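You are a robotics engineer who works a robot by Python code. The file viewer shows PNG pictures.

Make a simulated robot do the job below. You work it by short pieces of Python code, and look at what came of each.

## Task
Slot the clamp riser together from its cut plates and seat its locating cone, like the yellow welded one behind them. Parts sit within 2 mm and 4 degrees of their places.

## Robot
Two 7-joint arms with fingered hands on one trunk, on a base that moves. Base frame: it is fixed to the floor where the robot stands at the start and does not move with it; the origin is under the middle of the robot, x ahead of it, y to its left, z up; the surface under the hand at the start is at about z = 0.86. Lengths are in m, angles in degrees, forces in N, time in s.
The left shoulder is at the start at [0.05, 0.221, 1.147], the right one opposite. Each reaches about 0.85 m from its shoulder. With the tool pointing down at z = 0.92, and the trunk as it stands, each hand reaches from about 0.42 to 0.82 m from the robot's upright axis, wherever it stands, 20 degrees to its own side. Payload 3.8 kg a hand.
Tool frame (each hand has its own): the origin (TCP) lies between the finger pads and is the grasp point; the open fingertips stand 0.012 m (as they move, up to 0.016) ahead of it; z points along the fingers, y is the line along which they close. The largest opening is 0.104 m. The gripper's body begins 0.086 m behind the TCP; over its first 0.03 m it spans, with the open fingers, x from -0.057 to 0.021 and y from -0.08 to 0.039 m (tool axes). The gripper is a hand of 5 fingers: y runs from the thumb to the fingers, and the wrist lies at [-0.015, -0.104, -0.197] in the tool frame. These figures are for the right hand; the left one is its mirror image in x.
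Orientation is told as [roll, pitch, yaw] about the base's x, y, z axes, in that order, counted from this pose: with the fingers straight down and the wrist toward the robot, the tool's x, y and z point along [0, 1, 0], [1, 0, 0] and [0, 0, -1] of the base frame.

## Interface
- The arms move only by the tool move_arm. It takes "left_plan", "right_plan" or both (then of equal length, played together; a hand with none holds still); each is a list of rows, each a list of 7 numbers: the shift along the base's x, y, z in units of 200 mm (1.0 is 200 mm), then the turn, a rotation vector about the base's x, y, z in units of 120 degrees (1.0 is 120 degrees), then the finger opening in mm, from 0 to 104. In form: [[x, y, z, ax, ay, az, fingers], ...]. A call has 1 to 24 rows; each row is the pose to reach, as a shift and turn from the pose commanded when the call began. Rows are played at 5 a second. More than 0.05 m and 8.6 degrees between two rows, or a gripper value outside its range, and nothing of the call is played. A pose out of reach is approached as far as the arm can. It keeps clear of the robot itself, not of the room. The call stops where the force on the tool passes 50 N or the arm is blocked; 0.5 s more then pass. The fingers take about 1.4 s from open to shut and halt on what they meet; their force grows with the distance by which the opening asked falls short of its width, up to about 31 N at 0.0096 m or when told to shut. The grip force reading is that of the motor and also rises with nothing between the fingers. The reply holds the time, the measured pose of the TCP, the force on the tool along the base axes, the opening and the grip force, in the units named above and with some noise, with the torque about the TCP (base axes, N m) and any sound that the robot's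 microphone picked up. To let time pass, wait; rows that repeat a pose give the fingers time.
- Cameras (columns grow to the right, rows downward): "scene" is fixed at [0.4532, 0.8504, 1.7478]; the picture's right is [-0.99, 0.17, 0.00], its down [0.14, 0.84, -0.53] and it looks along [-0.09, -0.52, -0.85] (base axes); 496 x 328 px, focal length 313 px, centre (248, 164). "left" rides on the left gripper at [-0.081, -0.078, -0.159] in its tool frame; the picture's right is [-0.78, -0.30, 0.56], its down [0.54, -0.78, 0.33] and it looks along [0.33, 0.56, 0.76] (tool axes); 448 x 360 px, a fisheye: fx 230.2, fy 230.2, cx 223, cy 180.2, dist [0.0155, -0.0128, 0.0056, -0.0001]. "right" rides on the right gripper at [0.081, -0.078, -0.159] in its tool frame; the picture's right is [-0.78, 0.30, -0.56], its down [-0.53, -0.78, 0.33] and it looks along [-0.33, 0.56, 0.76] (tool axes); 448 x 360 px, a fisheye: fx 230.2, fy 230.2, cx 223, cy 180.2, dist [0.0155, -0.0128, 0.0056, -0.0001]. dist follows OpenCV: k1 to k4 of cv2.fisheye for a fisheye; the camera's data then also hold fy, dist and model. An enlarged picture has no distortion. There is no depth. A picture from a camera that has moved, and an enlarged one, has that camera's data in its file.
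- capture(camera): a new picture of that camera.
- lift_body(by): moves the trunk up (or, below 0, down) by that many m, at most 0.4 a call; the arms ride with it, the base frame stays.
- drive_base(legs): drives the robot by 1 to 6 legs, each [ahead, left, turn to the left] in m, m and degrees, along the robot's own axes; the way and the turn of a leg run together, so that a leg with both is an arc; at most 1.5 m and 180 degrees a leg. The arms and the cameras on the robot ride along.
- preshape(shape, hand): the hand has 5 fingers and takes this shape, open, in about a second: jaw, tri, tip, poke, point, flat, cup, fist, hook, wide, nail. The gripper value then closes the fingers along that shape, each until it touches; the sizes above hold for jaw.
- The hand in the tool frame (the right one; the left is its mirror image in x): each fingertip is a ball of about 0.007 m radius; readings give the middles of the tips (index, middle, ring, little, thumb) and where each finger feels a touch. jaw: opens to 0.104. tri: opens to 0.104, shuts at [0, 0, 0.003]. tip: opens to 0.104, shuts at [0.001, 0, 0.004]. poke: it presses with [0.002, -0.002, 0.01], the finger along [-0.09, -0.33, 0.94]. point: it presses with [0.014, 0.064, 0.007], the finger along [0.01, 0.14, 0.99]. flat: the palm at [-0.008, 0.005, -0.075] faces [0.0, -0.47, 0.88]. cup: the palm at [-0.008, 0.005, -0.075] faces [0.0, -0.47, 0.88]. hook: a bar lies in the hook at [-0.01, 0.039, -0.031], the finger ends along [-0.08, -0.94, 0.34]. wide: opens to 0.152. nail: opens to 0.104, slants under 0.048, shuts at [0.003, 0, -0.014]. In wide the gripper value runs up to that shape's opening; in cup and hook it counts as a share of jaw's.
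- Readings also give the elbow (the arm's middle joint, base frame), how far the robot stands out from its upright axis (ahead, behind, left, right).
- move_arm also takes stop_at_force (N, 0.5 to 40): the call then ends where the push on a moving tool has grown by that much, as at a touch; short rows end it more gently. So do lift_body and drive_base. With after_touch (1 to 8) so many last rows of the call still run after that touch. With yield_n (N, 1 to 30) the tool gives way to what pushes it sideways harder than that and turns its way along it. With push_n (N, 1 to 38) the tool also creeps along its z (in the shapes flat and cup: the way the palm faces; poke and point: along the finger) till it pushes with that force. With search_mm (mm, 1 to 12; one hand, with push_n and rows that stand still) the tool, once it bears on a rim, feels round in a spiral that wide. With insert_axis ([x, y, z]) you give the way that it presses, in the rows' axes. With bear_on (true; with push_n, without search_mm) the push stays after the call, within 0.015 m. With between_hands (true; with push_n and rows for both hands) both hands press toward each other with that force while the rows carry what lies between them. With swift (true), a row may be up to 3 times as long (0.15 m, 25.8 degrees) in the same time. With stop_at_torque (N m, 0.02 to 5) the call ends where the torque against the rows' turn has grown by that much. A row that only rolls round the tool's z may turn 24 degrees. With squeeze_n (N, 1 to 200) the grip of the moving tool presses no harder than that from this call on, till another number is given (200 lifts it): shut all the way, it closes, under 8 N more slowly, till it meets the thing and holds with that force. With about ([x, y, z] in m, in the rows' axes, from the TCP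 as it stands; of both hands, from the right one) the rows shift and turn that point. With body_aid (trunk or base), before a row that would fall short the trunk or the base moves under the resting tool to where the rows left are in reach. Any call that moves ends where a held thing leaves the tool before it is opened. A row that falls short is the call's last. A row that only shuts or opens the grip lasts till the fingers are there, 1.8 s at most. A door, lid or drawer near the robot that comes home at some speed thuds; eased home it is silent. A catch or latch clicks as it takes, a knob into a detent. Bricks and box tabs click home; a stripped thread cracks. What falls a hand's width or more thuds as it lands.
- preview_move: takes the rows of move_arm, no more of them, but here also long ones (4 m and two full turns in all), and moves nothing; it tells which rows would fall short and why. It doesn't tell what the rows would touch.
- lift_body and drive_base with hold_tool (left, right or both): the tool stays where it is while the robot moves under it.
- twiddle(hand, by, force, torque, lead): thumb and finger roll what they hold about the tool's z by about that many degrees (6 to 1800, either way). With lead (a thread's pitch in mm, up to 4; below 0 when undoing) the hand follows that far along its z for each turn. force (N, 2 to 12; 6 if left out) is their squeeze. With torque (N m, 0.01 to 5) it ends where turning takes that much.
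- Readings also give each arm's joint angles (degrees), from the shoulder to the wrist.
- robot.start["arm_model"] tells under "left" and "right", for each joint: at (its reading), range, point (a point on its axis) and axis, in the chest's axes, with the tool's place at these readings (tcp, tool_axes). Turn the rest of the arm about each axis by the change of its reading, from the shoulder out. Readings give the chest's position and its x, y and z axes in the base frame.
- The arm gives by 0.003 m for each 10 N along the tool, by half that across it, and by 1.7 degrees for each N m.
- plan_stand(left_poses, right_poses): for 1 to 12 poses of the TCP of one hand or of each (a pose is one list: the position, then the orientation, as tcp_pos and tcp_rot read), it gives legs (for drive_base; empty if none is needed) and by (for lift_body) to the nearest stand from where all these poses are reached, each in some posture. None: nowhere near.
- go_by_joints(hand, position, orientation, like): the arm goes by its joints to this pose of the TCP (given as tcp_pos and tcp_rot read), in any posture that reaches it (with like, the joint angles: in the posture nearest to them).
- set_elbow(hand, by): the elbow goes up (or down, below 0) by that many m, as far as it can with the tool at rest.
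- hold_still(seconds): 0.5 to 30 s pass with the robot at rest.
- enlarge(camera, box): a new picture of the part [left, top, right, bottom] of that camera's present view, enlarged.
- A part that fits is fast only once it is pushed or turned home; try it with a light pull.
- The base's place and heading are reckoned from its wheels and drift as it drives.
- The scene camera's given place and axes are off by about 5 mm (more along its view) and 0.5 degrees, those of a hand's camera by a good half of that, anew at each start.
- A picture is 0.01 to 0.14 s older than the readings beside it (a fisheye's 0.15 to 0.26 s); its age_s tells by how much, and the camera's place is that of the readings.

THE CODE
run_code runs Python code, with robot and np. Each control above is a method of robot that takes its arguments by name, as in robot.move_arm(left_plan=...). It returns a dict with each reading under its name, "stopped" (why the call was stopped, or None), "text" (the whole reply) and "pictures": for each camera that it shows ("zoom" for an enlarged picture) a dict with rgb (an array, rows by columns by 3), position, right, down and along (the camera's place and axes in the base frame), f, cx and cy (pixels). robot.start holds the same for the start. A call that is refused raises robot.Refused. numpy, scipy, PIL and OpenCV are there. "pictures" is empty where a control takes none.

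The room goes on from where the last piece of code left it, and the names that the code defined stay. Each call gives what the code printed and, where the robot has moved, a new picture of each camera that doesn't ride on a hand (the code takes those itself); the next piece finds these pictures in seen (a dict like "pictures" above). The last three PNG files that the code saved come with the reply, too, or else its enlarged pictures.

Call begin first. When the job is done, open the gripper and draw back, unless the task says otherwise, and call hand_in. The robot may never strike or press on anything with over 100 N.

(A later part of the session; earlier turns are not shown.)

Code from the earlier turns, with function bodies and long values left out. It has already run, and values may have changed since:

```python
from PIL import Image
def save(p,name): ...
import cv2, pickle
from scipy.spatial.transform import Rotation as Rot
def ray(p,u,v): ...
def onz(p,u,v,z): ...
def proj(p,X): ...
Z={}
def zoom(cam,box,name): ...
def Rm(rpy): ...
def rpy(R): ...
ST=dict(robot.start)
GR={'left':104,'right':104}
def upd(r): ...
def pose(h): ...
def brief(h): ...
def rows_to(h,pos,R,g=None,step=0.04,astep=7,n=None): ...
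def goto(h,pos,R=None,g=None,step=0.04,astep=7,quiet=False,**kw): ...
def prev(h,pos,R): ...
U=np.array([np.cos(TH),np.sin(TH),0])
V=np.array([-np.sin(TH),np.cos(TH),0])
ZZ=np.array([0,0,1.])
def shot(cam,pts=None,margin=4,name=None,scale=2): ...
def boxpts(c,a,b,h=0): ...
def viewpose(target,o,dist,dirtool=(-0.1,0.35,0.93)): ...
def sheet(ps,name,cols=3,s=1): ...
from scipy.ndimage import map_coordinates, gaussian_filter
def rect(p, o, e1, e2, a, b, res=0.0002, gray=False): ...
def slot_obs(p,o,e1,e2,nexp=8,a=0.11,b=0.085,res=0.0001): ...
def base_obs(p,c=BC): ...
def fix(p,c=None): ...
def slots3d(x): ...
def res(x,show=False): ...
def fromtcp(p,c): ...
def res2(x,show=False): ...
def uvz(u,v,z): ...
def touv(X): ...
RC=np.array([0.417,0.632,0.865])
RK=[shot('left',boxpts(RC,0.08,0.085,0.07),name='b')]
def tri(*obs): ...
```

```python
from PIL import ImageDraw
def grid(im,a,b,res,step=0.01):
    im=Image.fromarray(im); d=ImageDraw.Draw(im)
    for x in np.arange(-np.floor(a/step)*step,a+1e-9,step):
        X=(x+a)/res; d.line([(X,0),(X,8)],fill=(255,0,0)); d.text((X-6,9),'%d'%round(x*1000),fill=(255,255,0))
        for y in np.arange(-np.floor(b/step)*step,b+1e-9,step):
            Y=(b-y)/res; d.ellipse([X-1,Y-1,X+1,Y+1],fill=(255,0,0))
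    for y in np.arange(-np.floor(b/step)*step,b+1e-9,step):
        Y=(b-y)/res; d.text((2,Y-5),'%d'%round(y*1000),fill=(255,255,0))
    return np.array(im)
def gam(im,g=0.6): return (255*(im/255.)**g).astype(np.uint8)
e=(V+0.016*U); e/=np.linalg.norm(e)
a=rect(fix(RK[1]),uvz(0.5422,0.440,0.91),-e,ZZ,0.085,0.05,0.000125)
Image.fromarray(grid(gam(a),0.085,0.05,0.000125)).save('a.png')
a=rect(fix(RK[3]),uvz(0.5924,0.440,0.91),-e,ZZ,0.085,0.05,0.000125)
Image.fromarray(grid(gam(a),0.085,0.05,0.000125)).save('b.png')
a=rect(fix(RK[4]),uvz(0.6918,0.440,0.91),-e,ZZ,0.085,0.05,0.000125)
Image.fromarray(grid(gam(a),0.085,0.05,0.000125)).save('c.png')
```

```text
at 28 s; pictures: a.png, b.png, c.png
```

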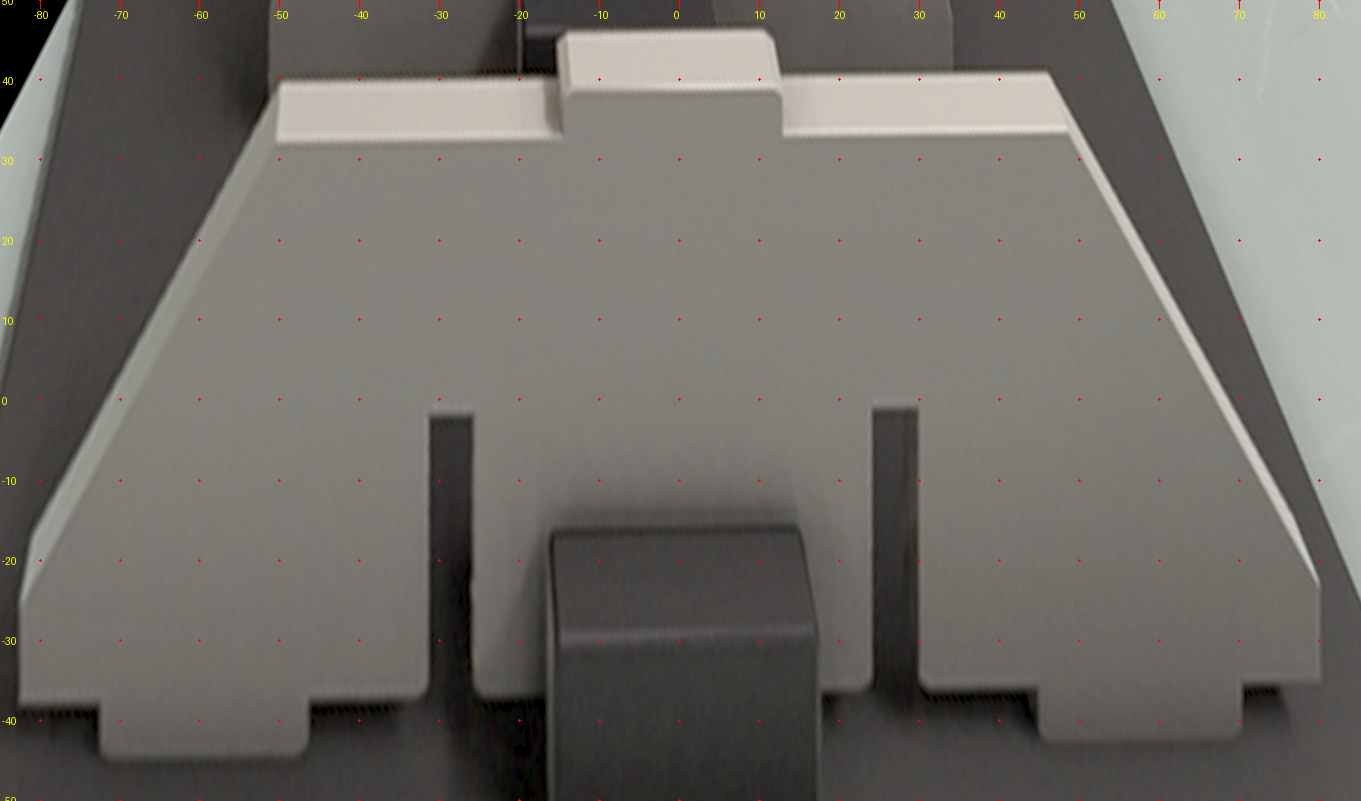

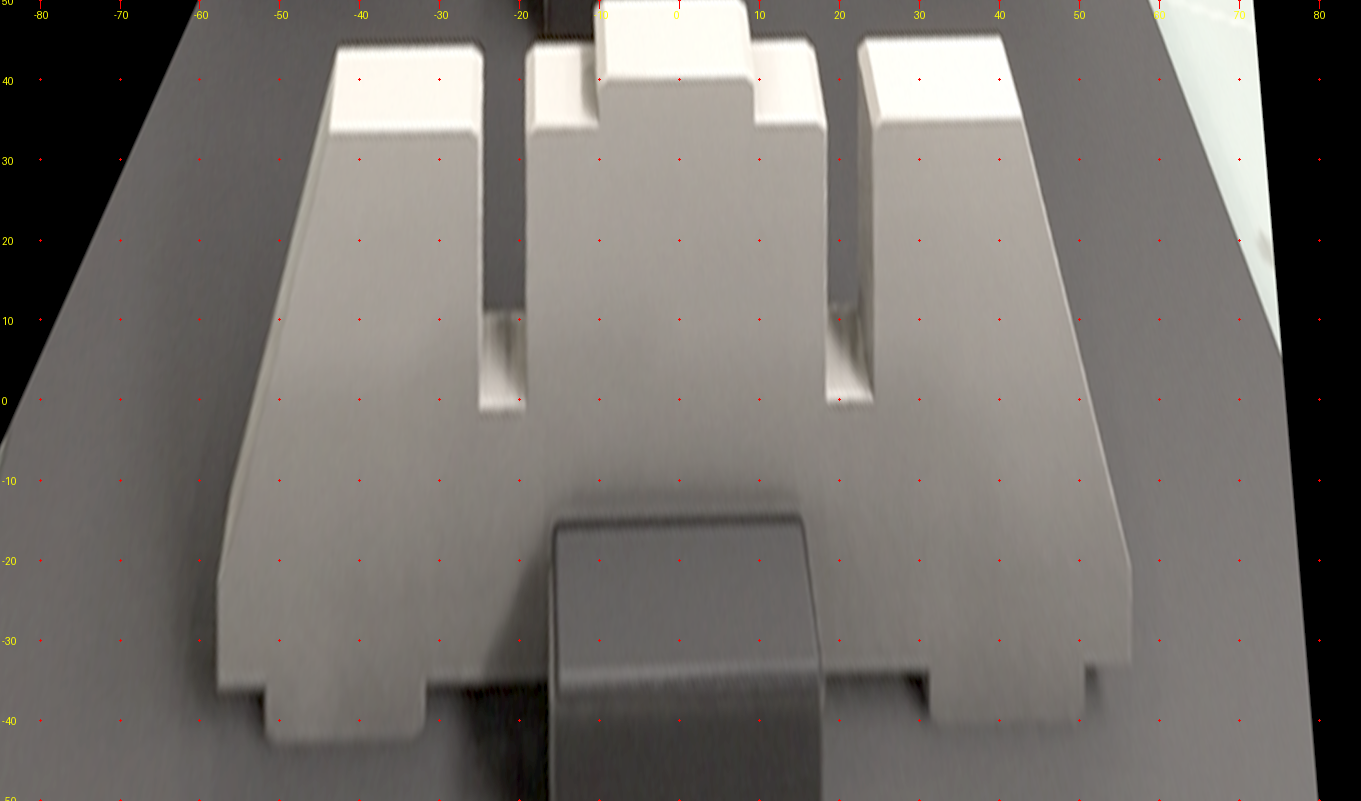

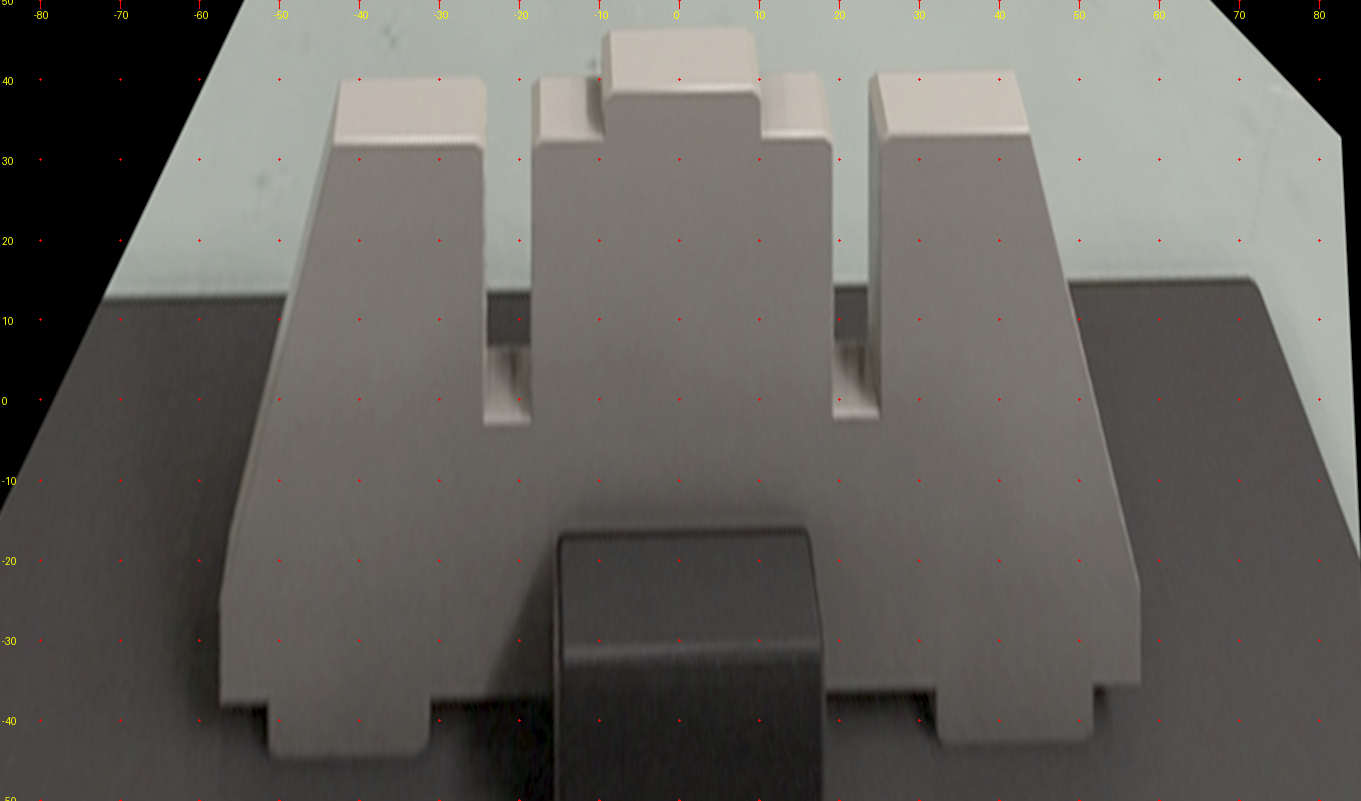

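```python
goto('left',uvz(0.60,0.44,1.04),[0,0,21.2])
def grip(h,g,n=2,**kw):
    GR[h]=g; return upd(robot.move_arm(**{h+'_plan':[[0,0,0,0,0,0,g]]*n},**kw))
ims=[]
for sh in ['tri','tip','jaw']:
    upd(robot.preshape(shape=sh,hand='left')); print(sh,ST['left_fingertips'])
    for g in [30,5]:
        grip('left',g); print(g,ST['left_finger_gap'],ST['left_fingertips'])
    t,R=pose('left')
    ims.append(shot('left',boxpts(t,0.04,0.04,0.03))); ims.append(shot('scene',boxpts(t,0.07,0.06,0.1)))
sheet(ims,'a',cols=2)
```

```text
left t 29.3 pos [0.4016, 0.6259, 1.0396] rot [-0.2, -0.2, 21.3] F [0.1, -0.5, 0.5] T [0.0, 0.01, 0.03] gap 0.1038 gf 0.1 stopped None
tri [[-0.0083, 0.0581, 0.0036], [0.0095, 0.0588, 0.0039], [0.025, -0.0075, -0.0516], [0.0372, -0.0086, -0.0569], [-0.0005, -0.0585, 0.0018]]
30 0.0288 [[-0.0092, 0.0207, 0.004], [0.0088, 0.0201, 0.0029], [0.0256, -0.0067, -0.0564], [0.0358, -0.0093, -0.0623], [0.0002, -0.0189, 0.0017]]
5 0.0049 [[-0.0089, 0.0099, 0.0043], [0.0084, 0.0087, 0.004], [0.0237, -0.0071, -0.0545], [0.0358, -0.0081, -0.0619], [0.0003, -0.0103, 0.0031]]
tip [[0.0001, 0.0579, 0.0031], [0.0086, -0.0046, -0.0439], [0.0237, -0.0071, -0.0545], [0.0358, -0.0081, -0.0619], [-0.0005, -0.0592, 0.0023]]
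30 0.0284 [[0.0004, 0.0199, 0.0039], [0.0093, -0.0037, -0.047], [0.0237, -0.0071, -0.0545], [0.0358, -0.0081, -0.0619], [0.0003, -0.0221, 0.0032]]
5 0.0041 [[-0.0011, 0.0092, 0.0042], [0.0093, -0.0037, -0.047], [0.0251, -0.0062, -0.0559], [0.0358, -0.0081, -0.0619], [-0.0004, -0.0113, 0.003]]
jaw [[-0.0062, 0.0573, 0.0034], [0.0112, 0.0537, 0.005], [0.0281, 0.0519, 0.0025], [0.043, 0.0464, -0.0142], [0.0004, -0.0584, 0.0023]]
30 0.0286 [[-0.0061, 0.022, 0.0038], [0.0113, 0.0222, 0.0039], [0.0273, 0.0232, 0.0004], [0.043, 0.0253, -0.0113], [0.0001, -0.0218, 0.0026]]
5 0.0049 [[-0.0059, 0.0078, 0.004], [0.0106, 0.0091, 0.0036], [0.0269, 0.0098, 0.0017], [0.0424, 0.0119, -0.0127], [0.0, -0.0076, 0.0018]]
at 42 s; pictures: scene, a.png
```

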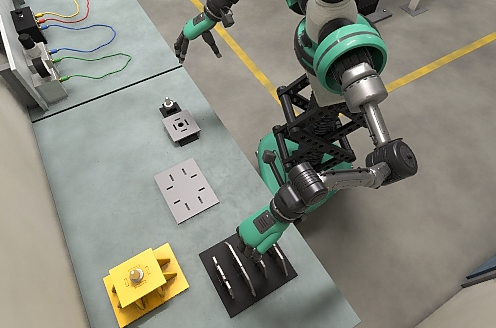

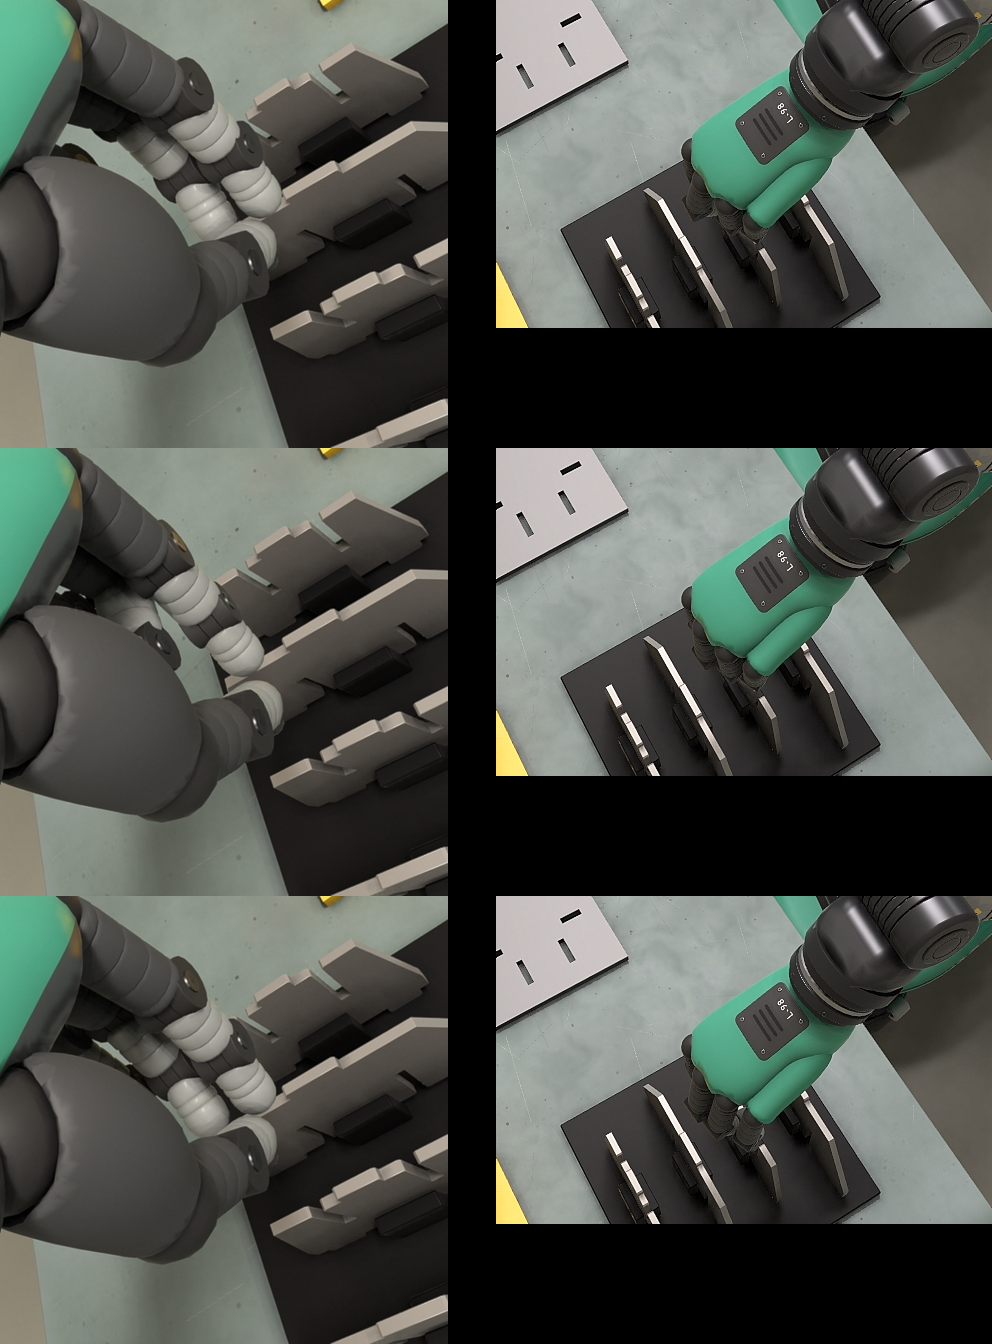

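```python
def sym(half): return np.array(half+[(-x,y) for x,y in half[::-1]],float)/1000
def rectp(cx,cy,w,h): return np.array([(cx-w/2,cy-h/2),(cx-w/2,cy+h/2),(cx+w/2,cy+h/2),(cx+w/2,cy-h/2)],float)/1000  # clockwise (hole)
LONG=dict(loops=[sym([(24,0),(25,1),(25,35),(31,35),(31,1),(32,0),(46,0),(46,-6),(47,-7),(71,-7),(72,-6),(72,0),(82,0),(82,12),(50,70),(14,70),(14,75),(13,76)])],z=(-0.0025,0.0025))
SHORT=dict(loops=[sym([(32,0),(32,-6),(33,-7),(51,-7),(52,-6),(52,0),(58,0),(58,12),(44,70),(26,70),(25,69),(25,35),(19,35),(19,69),(18,70),(10,70),(10,75),(9,76)])],z=(-0.0025,0.0025))
BASE=dict(loops=[rectp(0,0,140,190)[::-1]]+[rectp(su*22,sv*59,6,27) for su in(-1,1) for sv in(-1,1)]+[rectp(su*42,sv*28,21,6) for su in(-1,1) for sv in(-1,1)],z=(-0.008,0))
def inpoly(loops,P):
    c=np.zeros(len(P),bool)
    for L in loops:
        A=L; B=np.roll(L,-1,0); y=P[:,1:2]; x=P[:,0:1]
        m=(A[:,1]>y)!=(B[:,1]>y)
        with np.errstate(all='ignore'): xi=A[:,0]+(y-A[:,1])*(B[:,0]-A[:,0])/(B[:,1]-A[:,1])
        c^=((m&(x<xi)).sum(1)%2==1)
    return c
def occluded(M,T,cam,X):
    R,t=T; c=R.T@(cam-t); P=(X-t)@R; d=c-P; L=np.linalg.norm(d,axis=1); d=d/L[:,None]; out=np.zeros(len(X),bool)
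    z0,z1=M['z']
    with np.errstate(all='ignore'): s0=(z0+1e-4-P[:,2])/d[:,2]; s1=(z1-1e-4-P[:,2])/d[:,2]
    lo=np.maximum(np.minimum(s0,s1),0.0006); hi=np.minimum(np.minimum(np.maximum(s0,s1),L),lo+0.2); ok=hi>lo
    for f in np.linspace(0,1,9):
        s=lo+(hi-lo)*f; Q=P+d*s[:,None]; out[ok]|=inpoly(M['loops'],Q[ok,:2])
    return out
def samples(M,ds=0.002):
    key=('S',ds)
    if key in M: return M[key]
    P=[];D=[];N1=[];N2=[]
    for L in M['loops']:
        for a,b in zip(L,np.roll(L,-1,0)):
            l=np.linalg.norm(b-a)
            if l<M.get('minl',0.004): continue
            d=(b-a)/l; n=np.array([d[1],-d[0],0]); mg=min(0.0012,l/2.5); k=max(1,int(l/ds))
            for s in np.linspace(mg,l-mg,k+1):
                for z,sg in zip(M['z'],(-1,1)):
                    P.append([*(a+d*s),z]); D.append([*d,0]); N1.append(n); N2.append([0,0,sg])
    M[key]=tuple(map(np.array,(P,D,N1,N2))); return M[key]
def visible(M,T,q,others=(),ds=0.002,mask=None):
    P,D,N1,N2=samples(M,ds); R,t=T; c=R.T@(q['position']-t); w=c-P; w/=np.linalg.norm(w,axis=1)[:,None]
    f1=(w*N1).sum(1); f2=(w*N2).sum(1); ok=(f1>0)|(f2>0)
    X=P@R.T+t; ok&=~occluded(M,T,q['position'],X)
    for M2,T2 in others: ok&=~occluded(M2,T2,q['position'],X)
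    uv=proj(q,X); H,W=q['rgb'].shape[:2]; ok&=(uv[:,0]>4)&(uv[:,0]<W-4)&(uv[:,1]>4)&(uv[:,1]<H-4)
    if mask is not None: ok&=mask(P,X,uv)
    return P[ok],D[ok],f1[ok],f2[ok]
def edge_obs(q,X,Dw,w):
    if 'sm' not in q: q['sm']=gaussian_filter(gam(q['rgb'],0.8).astype(np.float32),(0.6,0.6,0))
    uv=proj(q,X); d=proj(q,X+Dw*1e-4)-uv; d/=np.linalg.norm(d,axis=1)[:,None]; n=np.stack([-d[:,1],d[:,0]],1)
    s=np.arange(-w-1,w+1.01,0.25); pr=0
    for o in(-1.5,0,1.5):
        C=uv[:,None]+o*d[:,None]+s[None,:,None]*n[:,None]-0.5
        pr=pr+np.stack([map_coordinates(q['sm'][...,k],[C[...,1],C[...,0]],order=1,mode='nearest') for k in range(3)],-1)/3
    g=np.linalg.norm(gaussian_filter(pr,(0,1.5,0),order=(0,1,0)),axis=2)*4
    pk=np.zeros_like(g,bool); pk[:,1:-1]=(g[:,1:-1]>=g[:,:-2])&(g[:,1:-1]>g[:,2:]); pk[:,np.abs(s)>w]=False
    sc=np.where(pk&(g>3),np.minimum(g,25)**0.5*np.exp(-0.5*(s/(0.7*w))**2),0); k=sc.argmax(1); i=np.arange(len(k)); ok=sc[i,k]>0
    k=np.clip(k,1,len(s)-2); a,b,c=g[i,k-1],g[i,k],g[i,k+1]; den=a-2*b+c; den[den==0]=-1
    off=s[k]+0.25*np.clip(0.5*(a-c)/den,-1,1)
    return uv+off[:,None]*n,n,ok
def Tstep(T,x): return (Rot.from_rotvec(x[3:]).as_matrix()@T[0],T[1]+x[:3])
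def fit(M,T,qs,others=(),ws=(8,5,3,2,1.5),sig=(0.01,0.01,0.01,0.1,0.1,0.1),mask=None,verbose=True):
    T0=T; x=np.zeros(6); sig=np.array(sig)
    for w in ws:
      for it in range(2):
        T=Tstep(T0,x); ob=[]
        for q in qs:
            P,D,f1,f2=visible(M,T,q,others,mask=mask)
            if len(P)==0: continue
            # drop doubled edges of side faces seen nearly edge-on
            wid=np.abs(f1)*(M['z'][1]-M['z'][0])*q['f']/np.linalg.norm(q['position']-T[1])
            k=~((f1>0)&(wid<2.5)); P=P[k];D=D[k]
            if len(P)==0: continue
            e,n,ok=edge_obs(q,P@T[0].T+T[1],D@T[0].T,w); ob.append((q,P[ok],e[ok],n[ok],len(ok)))
        def f(x):
            R,t=Tstep(T0,x); return np.concatenate([((proj(q,P@R.T+t)-e)*n).sum(1) for q,P,e,n,_ in ob])
        for _ in range(4):
            r=f(x); J=np.stack([(f(x+1e-6*np.eye(6)[j])-r)/1e-6 for j in range(6)],1); W=1/(1+(r/(0.2*w))**2)/1.0
            H=J.T@(J*W[:,None])+np.diag(1/sig**2); x=x-np.linalg.solve(H,J.T@(W*r)+x/sig**2)
    r=f(x)
    if verbose: print('  fit n',[(len(o[1]),o[4]) for o in ob],'med',np.median(np.abs(r)).round(2),'inl',(np.abs(r)<0.5).mean().round(2),'sd',(np.sqrt(np.diag(np.linalg.inv(H)))*[1e3,1e3,1e3,57,57,57]).round(2))
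    return Tstep(T0,x)
def overlay(q,objs,name=None,s=2,g=0.75):
    im=cv2.resize(gam(q['rgb'],g),None,fx=s,fy=s,interpolation=cv2.INTER_CUBIC); cols=[(255,0,0),(0,255,0),(0,120,255),(255,255,0),(255,0,255),(0,255,255)]
    for i,(M,T) in enumerate(objs):
        P,_,_,_=visible(M,T,q,[o for j,o in enumerate(objs) if j!=i]); 
        if len(P)==0: continue
        for u,v in proj(q,P@T[0].T+T[1])*s-0.5: cv2.circle(im,(int(u*8),int(v*8)),8,cols[i%6],-1,cv2.LINE_AA,3)
    if name: Image.fromarray(im).save(name+'.png')
    return im
def ribT(c,d): d=d/np.linalg.norm(d); return (np.stack([d,ZZ,np.cross(d,ZZ)],1),np.array(c,float))
def ribinfo(T): 
    R,t=T; d=R[:,0]; return 'uvz %s yaw %.2f slope %.2f lean %.2f'%((touv(t)*1000).round(2),np.degrees(np.arctan2(d@V,d@U)),np.degrees(np.arcsin(d[2])),np.degrees(np.arcsin(R[2,2])))
RIB={k:(M,ribT(uvz(u,0.440,0.873),V)) for k,M,u in [('A',LONG,0.5447),('B',SHORT,0.5949),('C',LONG,0.6445),('D',SHORT,0.6943)]}
ims=[]
for k,i in [('A',1),('B',3),('D',4),('C',0)]:
    q=fix(RK[i]); oth=[RIB[j] for j in RIB if j!=k]
    T=fit(RIB[k][0],RIB[k][1],[q],oth); print(k,ribinfo(T)); ims.append(overlay(q,[(RIB[k][0],T)],s=1.5))
sheet(ims,'a',cols=2)
for k in RIB:
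    T=fit(RIB[k][0],RIB[k][1],[fix(RK[2])],[RIB[j] for j in RIB if j!=k],sig=(0.01,0.01,0.0003,0.003,0.003,0.1),ws=(4,3,2,1.5)); print(k,'scene',ribinfo(T))
```

```text
fit n [(279, 296)] med 0.11 inl 0.97 sd [0.16 0.07 0.31 0.13 0.09 0.08]
A uvz [545.62 440.65 871.65] yaw 89.57 slope 0.02 lean 0.06
  fit n [(241, 241)] med 0.1 inl 0.9 sd [0.13 0.07 0.3  0.09 0.07 0.06]
B uvz [596.17 440.17 872.  ] yaw 89.61 slope -0.02 lean 0.11
  fit n [(232, 241)] med 0.15 inl 0.83 sd [0.15 0.06 0.31 0.08 0.08 0.07]
D uvz [695.28 439.56 871.27] yaw 89.58 slope -0.12 lean 0.16
  fit n [(179, 179)] med 0.12 inl 0.97 sd [0.51 0.16 0.65 0.3  0.26 0.28]
C uvz [645.31 439.83 871.65] yaw 89.78 slope 0.27 lean 0.27
  fit n [(298, 307)] med 0.07 inl 0.89 sd [0.1  0.24 0.3  0.16 0.1  0.08]
A scene uvz [544.63 441.1  872.98] yaw 89.51 slope 0.01 lean -0.08
  fit n [(218, 227)] med 0.1 inl 0.84 sd [0.11 0.2  0.3  0.15 0.11 0.13]
B scene uvz [594.58 441.03 872.99] yaw 89.46 slope 0.02 lean -0.03
  fit n [(304, 307)] med 0.08 inl 0.88 sd [0.11 0.36 0.3  0.16 0.1  0.07]
C scene uvz [644.22 440.22 872.99] yaw 89.49 slope 0.01 lean -0.17
  fit n [(212, 227)] med 0.16 inl 0.83 sd [0.15 0.37 0.3  0.16 0.1  0.12]
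D scene uvz [694.18 442.2  873.  ] yaw 89.49 slope -0.00 lean -0.07
at 42 s; pictures: a.png
```

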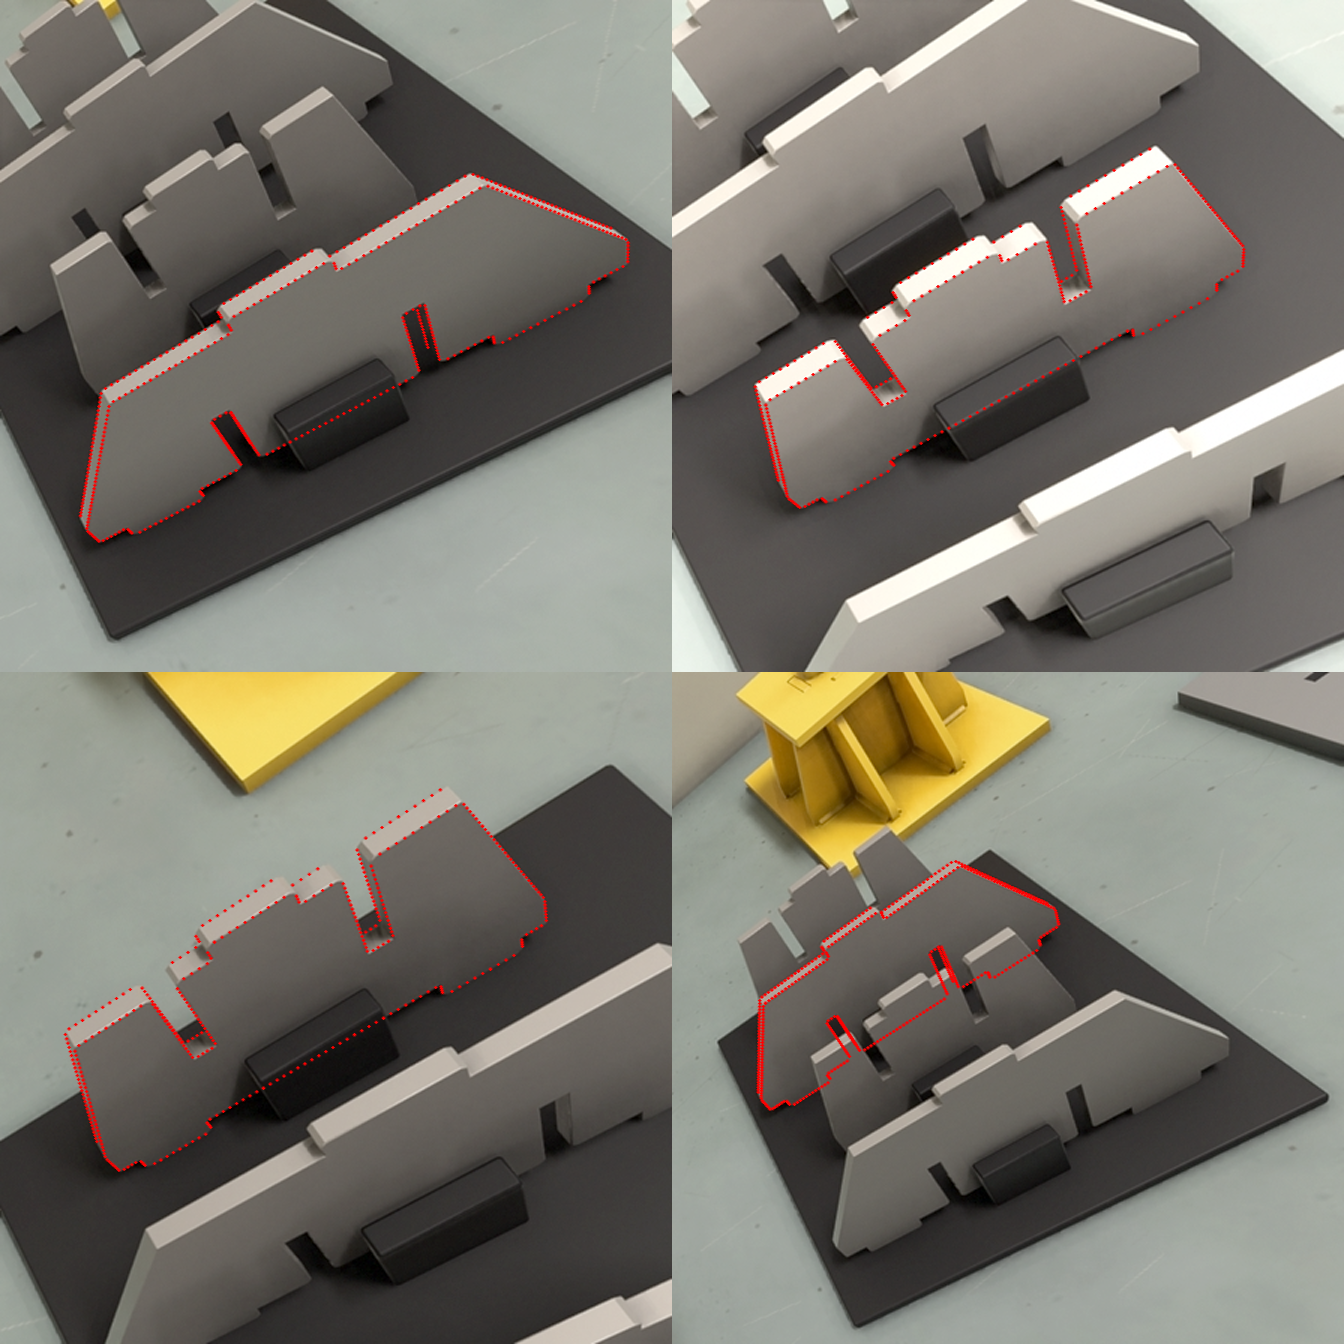

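```python
upd(robot.preshape(shape='tri',hand='left')); grip('left',30)
YR=21.2-0.45
BCT=np.array([0.5703,0.3700,0.866])
print(touv(BCT))
for v in(-0.028,0.028):
    for yw in(-68.7,111.3):
        print(v,yw,prev('left',BCT+v*V+[0,0,0.062],[0,0,yw]).split('\n')[0])
goto('left',uvz(0.695,0.440,1.0),[0,0,YR]); goto('left',uvz(0.695,0.440,0.972),[0,0,YR]); upd(robot.hold_still(seconds=0.5))
def ribbox(T,hw=0.06): 
    R,t=T; return np.array([t+R@[x,y,0] for x in(-hw,hw) for y in(-0.007,0.076)])
def intool(T,h='left'):
    t,R=pose(h); return (R.T@T[0],R.T@(T[1]-t))
q=fix(shot('left',ribbox(RIB['D'][1])))
T=fit(SHORT,ribT(uvz(0.695,0.440,0.872),V),[q]); print(ribinfo(T)); print(intool(T)); overlay(q,[(SHORT,T)],'a')
print(ST['left_joint angles'])
```

```text
[0.6655 0.1387 0.866 ]
-0.028 -68.7 every row is in reach
-0.028 111.3 every row is in reach
0.028 -68.7 every row is in reach
0.028 111.3 every row is in reach
left t 46.4 pos [0.4857, 0.6616, 0.9994] rot [0.0, 0.0, 20.8] F [-1.0, -0.9, 0.3] T [0.01, 0.0, 0.0] gap 0.0295 gf 0.0 stopped None
left t 47.2 pos [0.49, 0.661, 0.9739] rot [0.0, -0.1, 20.8] F [0.1, 0.5, 0.1] T [0.03, 0.04, -0.02] gap 0.0295 gf 0.1 stopped None
  fit n [(245, 357)] med 0.14 inl 0.85 sd [0.12 0.2  0.53 0.18 0.07 0.09]
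uvz [695.27 439.19 871.21] yaw 89.67 slope -0.04 lean -0.11
(array([[ 1.    ,  0.0007,  0.0013],
       [-0.0013,  0.0054,  1.    ],
       [ 0.0007, -1.    ,  0.0054]]), array([ 0.0001, -0.0011,  0.1027]))
[-25.7, 91.2, 36.0, 72.0, 87.6, -55.5, 4.2]
at 48 s; pictures: scene, a.png
```

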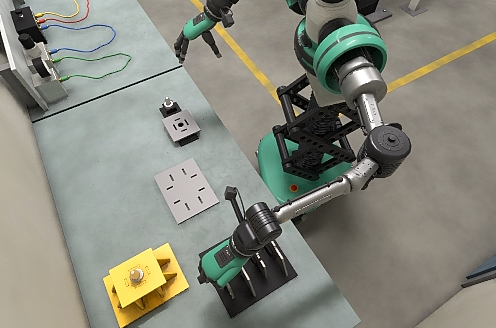

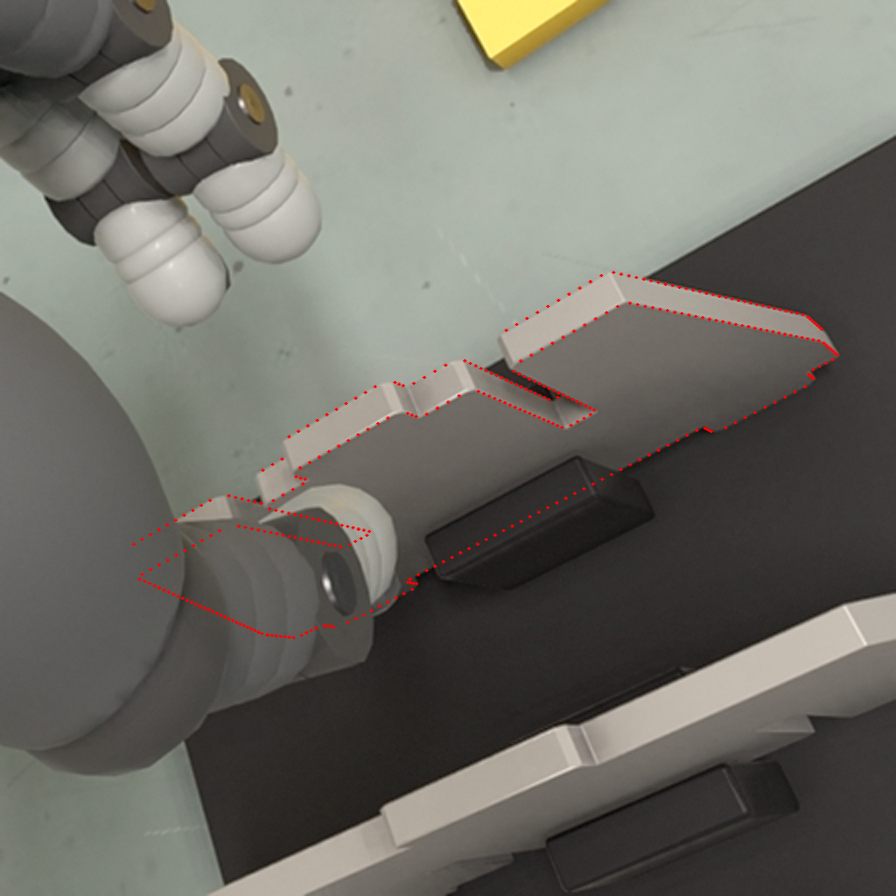

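```python
def settle(s=0.5): return upd(robot.hold_still(seconds=s))
def rel(h,d=(0,0,0),rv=(0,0,0),n=None,g=None,step=0.03,**kw):
    d=np.array(d,float); rv=np.array(rv,float)
    if n is None: n=max(1,int(np.ceil(np.linalg.norm(d)/step)),int(np.ceil(np.linalg.norm(rv)/7)))
    if g is not None: GR[h]=g
    rows=[list(d*(i+1)/n/0.2)+list(rv*(i+1)/n/120)+[GR[h]] for i in range(n)]
    return upd(robot.move_arm(**{h+'_plan':rows},**kw))
settle(); brief('left')
goto('left',uvz(0.6953,0.4392,0.933),[0,0,YR],step=0.01,stop_at_force=5); settle(); brief('left')
q=fix(shot('left',ribbox(RIB['D'][1])))
T=fit(SHORT,T,[q]); print(ribinfo(T)); print(intool(T)); overlay(q,[(SHORT,T)],'a'); print(ST['left_fingertips'])
```

```text
left t 48.2 pos [0.4901, 0.6611, 0.9739] rot [0.0, -0.2, 20.8] F [0.0, 0.2, -0.5] T [-0.02, -0.01, -0.03] gap 0.0295 gf 0.1 stopped None
left t 50.4 pos [0.4913, 0.6612, 0.9317] rot [0.0, -0.2, 20.8] F [0.2, 0.2, -0.8] T [0.05, 0.04, 0.02] gap 0.0295 gf 0.0 stopped None
left t 50.9 pos [0.4913, 0.6614, 0.9313] rot [0.0, -0.2, 20.8] F [-0.5, 1.0, -0.1] T [-0.03, 0.01, 0.02] gap 0.0295 gf 0.2 stopped None
  fit n [(229, 355)] med 0.12 inl 0.83 sd [0.11 0.2  0.5  0.18 0.09 0.12]
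uvz [695.71 440.27 871.36] yaw 89.68 slope -0.09 lean -0.08
(array([[ 1.    ,  0.0016,  0.0014],
       [-0.0014,  0.0049,  1.    ],
       [ 0.0015, -1.    ,  0.0049]]), array([ 0.0013, -0.0017,  0.0599]))
[[-0.0095, 0.0218, 0.0037], [0.0093, 0.022, 0.004], [0.0247, -0.0066, -0.0549], [0.0362, -0.0086, -0.0619], [-0.0002, -0.0232, 0.0019]]
at 51 s; pictures: scene, a.png
```

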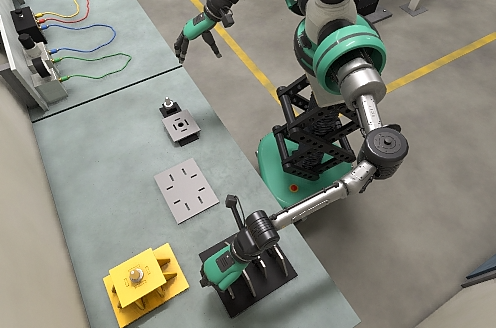

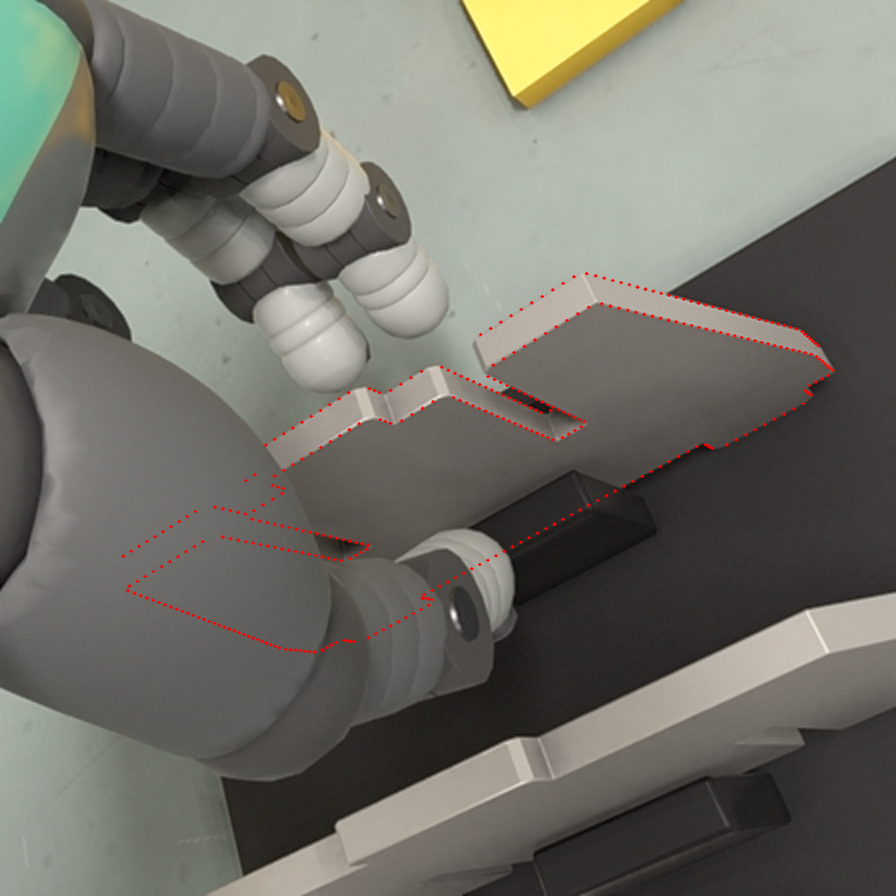

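```python
rel('left',0.0012*V-0.0015*U+0.001*ZZ); settle()
grip('left',12); brief('left')
r=grip('left',0,n=3); settle(); print(ST['text'])
def hm(P,X,uv): return P[:,0]<0.005
q=fix(shot('left',ribbox(RIB['D'][1])))
T=fit(SHORT,T,[q],mask=hm); print(ribinfo(T)); print(intool(T)); overlay(q,[(SHORT,T)],'a')
```

```text
left t 53.1 pos [0.4895, 0.663, 0.9321] rot [0.0, -0.2, 20.8] F [-0.7, 0.4, -0.2] T [-0.03, -0.02, -0.02] gap 0.0106 gf 0.1 stopped None
t: 55.8
left_tcp_pos: [0.4885, 0.662, 0.9316]
left_tcp_rot: [0.2, 0.2, 20.7]
left_ft_force: [0.7, 0.4, -0.9]
left_mean force: [1.53, 0.46, -1.13]
left_ft_torque: [0.03, -0.05, -0.04]
left_finger_gap: 0.0001
left_gripper_force: 31.4
left_shape: tri
left_fingertips: [[-0.0071, 0.0071, 0.0042], [0.008, 0.0071, 0.0034], [0.0246, -0.0046, -0.0648], [0.0369, -0.006, -0.0699], [-0.0004, -0.0063, 0.0033]]
left_touch: [[-0.0076, 0.0029, 0.0037], [0.0086, 0.0022, 0.0033], -, -, [0.0005, -0.0018, 0.0028]]
left_joint angles: [-28.0, 90.3, 32.9, 72.8, 88.1, -50.3, 4.7]
left_elbow: [0.0803, 0.5121, 1.1469]
right_tcp_pos: [0.4664, 0.0406, 1.0909]
right_tcp_rot: [-0.1, 0.1, 0.0]
right_ft_force: [-0.2, 0.2, 0.1]
right_mean force: [-0.26, -0.24, 0.19]
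right_ft_torque: [-0.01, 0.0, 0.02]
right_finger_gap: 0.1035
right_gripper_force: 0.1
right_shape: jaw
right_fingertips: [[0.0062, 0.0573, 0.003], [-0.0105, 0.0585, 0.004], [-0.0281, 0.0585, 0.0], [-0.0437, 0.0571, -0.019], [0.0002, -0.0591, 0.0016]]
right_joint angles: [97.5, 15.8, -65.6, 106.0, -123.1, 109.3, -103.6]
right_elbow: [0.3372, -0.2768, 1.1543]
trunk travel left (down, up): [-0.225, 0.231]
robot x, y, heading: [-0.0011, -0.0008, 0.1]
stands out: [0.542, 0.316, 0.728, 0.336]
chest position: [0.0115, 0.001, 1.1525]
chest axes: [[0.9899, 0.0, -0.1418], [0.0, 1.0, -0.0006], [0.1418, 0.0006, 0.9899]]
  fit n [(201, 205)] med 0.14 inl 0.89 sd [0.17 0.2  0.61 0.21 0.09 0.16]
uvz [695.82 441.84 871.66] yaw 90.48 slope -0.05 lean -0.20
(array([[ 0.9998,  0.0044,  0.017 ],
       [-0.017 , -0.    ,  0.9999],
       [ 0.0044, -1.    ,  0.0001]]), array([0.0011, 0.0012, 0.0599]))
at 56 s; pictures: scene, a.png
```

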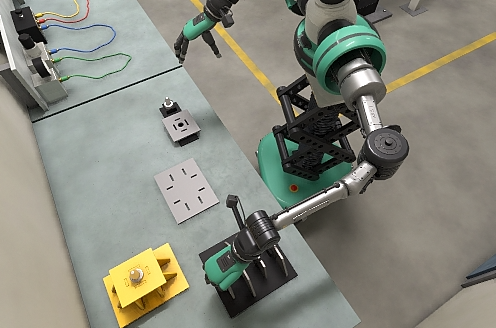

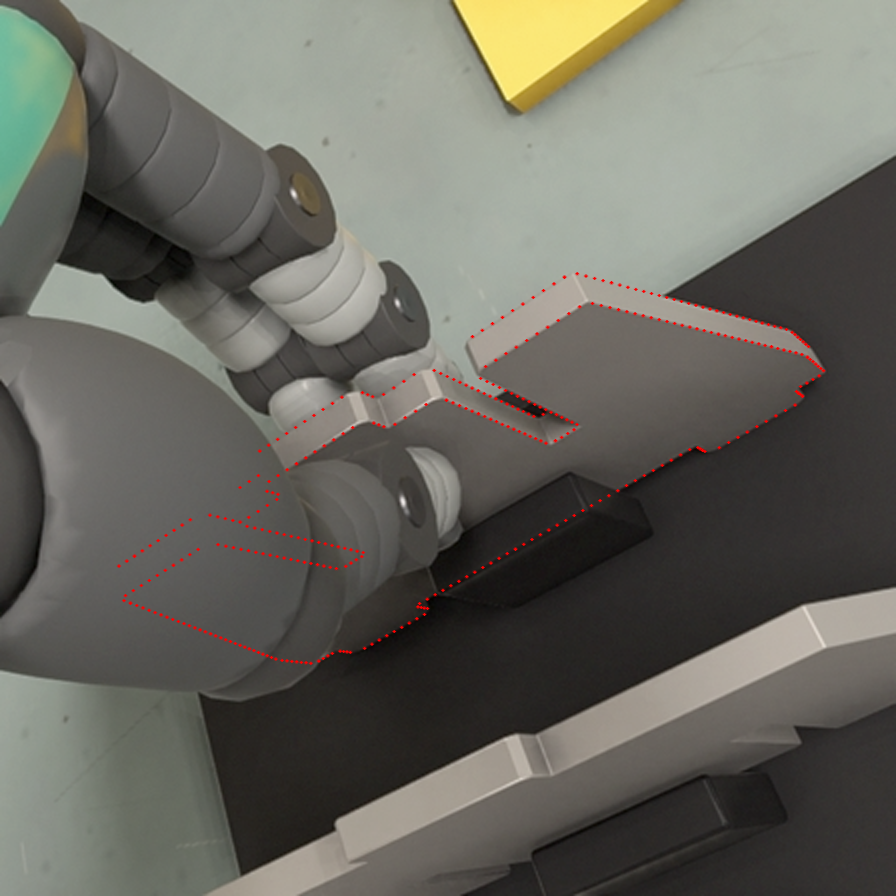

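```python
Tin=intool(T)
def fromtool(Tin,h='left'):
    t,R=pose(h); return (R@Tin[0],t+R@Tin[1])
rel('left',[0,0,0.03],n=6,stop_at_force=12); brief('left')
if not ST['stopped']:
    rel('left',[0,0,0.075],n=5); settle(1); brief('left'); print(ST['left_mean force'])
def hm(P,X,uv): return (P[:,0]<0.005)|((P[:,1]<0.001)&(P[:,0]>0.030)&(P[:,0]<0.05))
T=fromtool(Tin); q=fix(shot('left',ribbox(T)))
T=fit(SHORT,T,[q],mask=hm); print(ribinfo(T)); Tin=intool(T); print(Tin); overlay(q,[(SHORT,T)],'a')
```

```text
left t 57.8 pos [0.4862, 0.6623, 0.9623] rot [0.2, 0.3, 20.7] F [0.8, -0.9, -3.3] T [-0.01, 0.02, 0.03] gap 0.0001 gf 30.3 stopped None
left t 60.2 pos [0.4884, 0.6598, 1.0371] rot [0.2, 0.3, 20.7] F [-0.3, -0.5, -2.8] T [0.0, -0.04, -0.03] gap 0.0001 gf 30.8 stopped None
[0.21, -0.01, -2.94]
  fit n [(216, 220)] med 0.14 inl 0.86 sd [0.14 0.2  0.48 0.17 0.08 0.12]
uvz [692.84 439.91 977.09] yaw 91.83 slope 0.85 lean -2.03
(array([[ 0.9991, -0.0099,  0.041 ],
       [-0.0407,  0.0308,  0.9987],
       [-0.0112, -0.9995,  0.0303]]), array([ 0.0012, -0.0008,  0.06  ]))
at 60 s; pictures: scene, a.png
```

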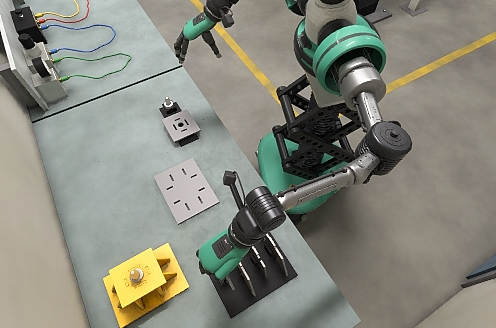

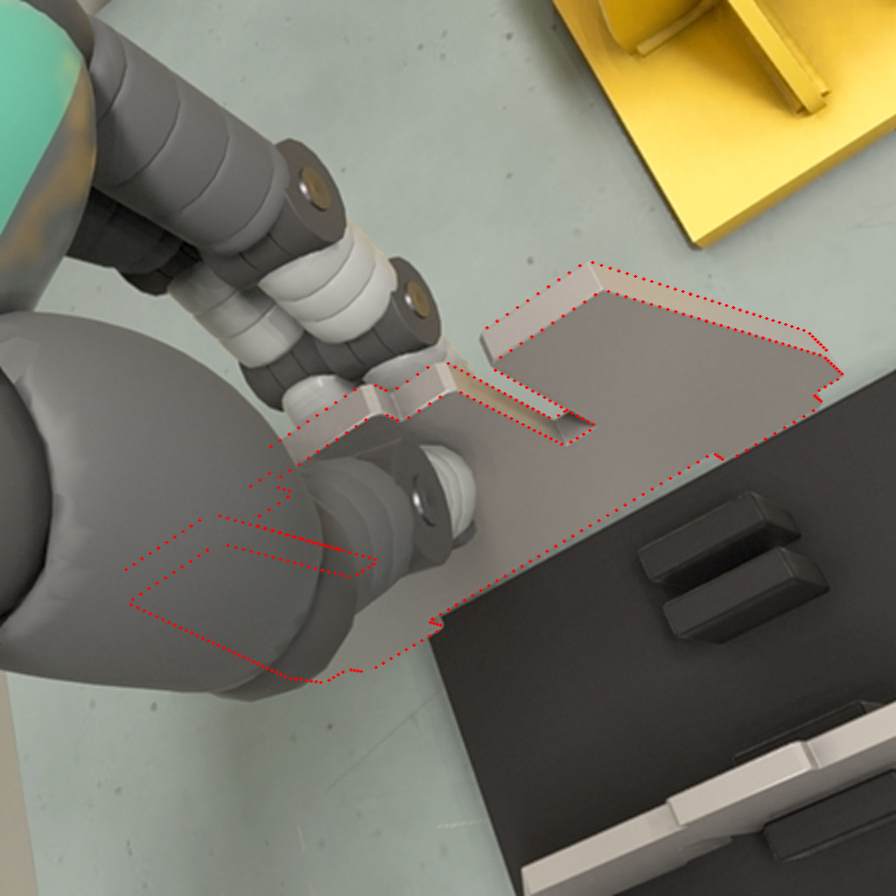

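```python
def toolfor(Tdes,Tin):
    R=Tdes[0]@Tin[0].T; return Tdes[1]-R@Tin[1],R
TB=(np.stack([U,V,ZZ],1),BCT.copy())
def seat(TB,kind,s,h=0):
    R,t=TB
    if kind=='short': return (R@np.array([[1,0,0],[0,0,1],[0,-1,0]]).T.astype(float),t+R@[0,s*0.028,h])
    return (R@np.array([[0,1,0],[0,0,1],[1,0,0]]).T.astype(float),t+R@[s*0.022,0,h])
goto('left',uvz(0.64,0.26,1.04),[0,0,0],step=0.02,astep=5)
P,R=toolfor(seat(TB,'short',-1,0.09),Tin); print(P,rpy(R),prev('left',P,R).split('\n')[0])
goto('left',P,R,step=0.02,astep=5)
P,R=toolfor(seat(TB,'short',-1,0.037),Tin); goto('left',P,R,step=0.015,stop_at_force=8); settle(1); brief('left'); print(ST['left_joint angles'])
shot('left',None,name='b')
q=fix(shot('left',boxpts(BCT,0.07,0.07,0.03)))
T=fit(SHORT,fromtool(Tin),[q],mask=hm); print(ribinfo(T)); Tin=intool(T); print(Tin)
overlay(q,[(SHORT,T),(BASE,TB)],'a')
```

```text
left t 62.8 pos [0.502, 0.4766, 1.0402] rot [0.0, 0.1, 0.2] F [-0.7, 0.4, -2.9] T [-0.03, -0.01, 0.01] gap 0.0001 gf 30.6 stopped None
[0.5796 0.3447 1.016 ] [ -0.5696  -1.7623 -71.1344] every row is in reach
left t 66.3 pos [0.5817, 0.3432, 1.0163] rot [-0.7, -2.0, -71.6] F [-0.6, 0.4, -2.9] T [0.0, -0.05, -0.06] gap 0.0001 gf 31.5 stopped None
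left t 68.8 pos [0.5802, 0.3462, 0.9611] rot [-0.6, -1.6, -71.1] F [-0.5, -0.3, -3.7] T [-0.04, 0.03, -0.01] gap 0.0001 gf 30.7 stopped None
left t 69.8 pos [0.5796, 0.3457, 0.9628] rot [-0.6, -1.6, -71.1] F [0.8, 0.4, -3.6] T [-0.05, -0.01, 0.0] gap 0.0001 gf 31.0 stopped None
[-58.6, 126.3, 51.5, 62.9, 149.8, -68.9, -79.1]
  fit n [(154, 154)] med 0.12 inl 0.86 sd [0.42 0.31 1.04 0.2  0.29 0.19]
uvz [667.21 114.55 900.61] yaw 2.61 slope 0.65 lean -3.17
(array([[ 0.9961, -0.017 ,  0.0869],
       [-0.0852,  0.0839,  0.9928],
       [-0.0242, -0.9963,  0.0822]]), array([ 0.0024, -0.0037,  0.0621]))
at 70 s; pictures: scene, b.png, a.png
```

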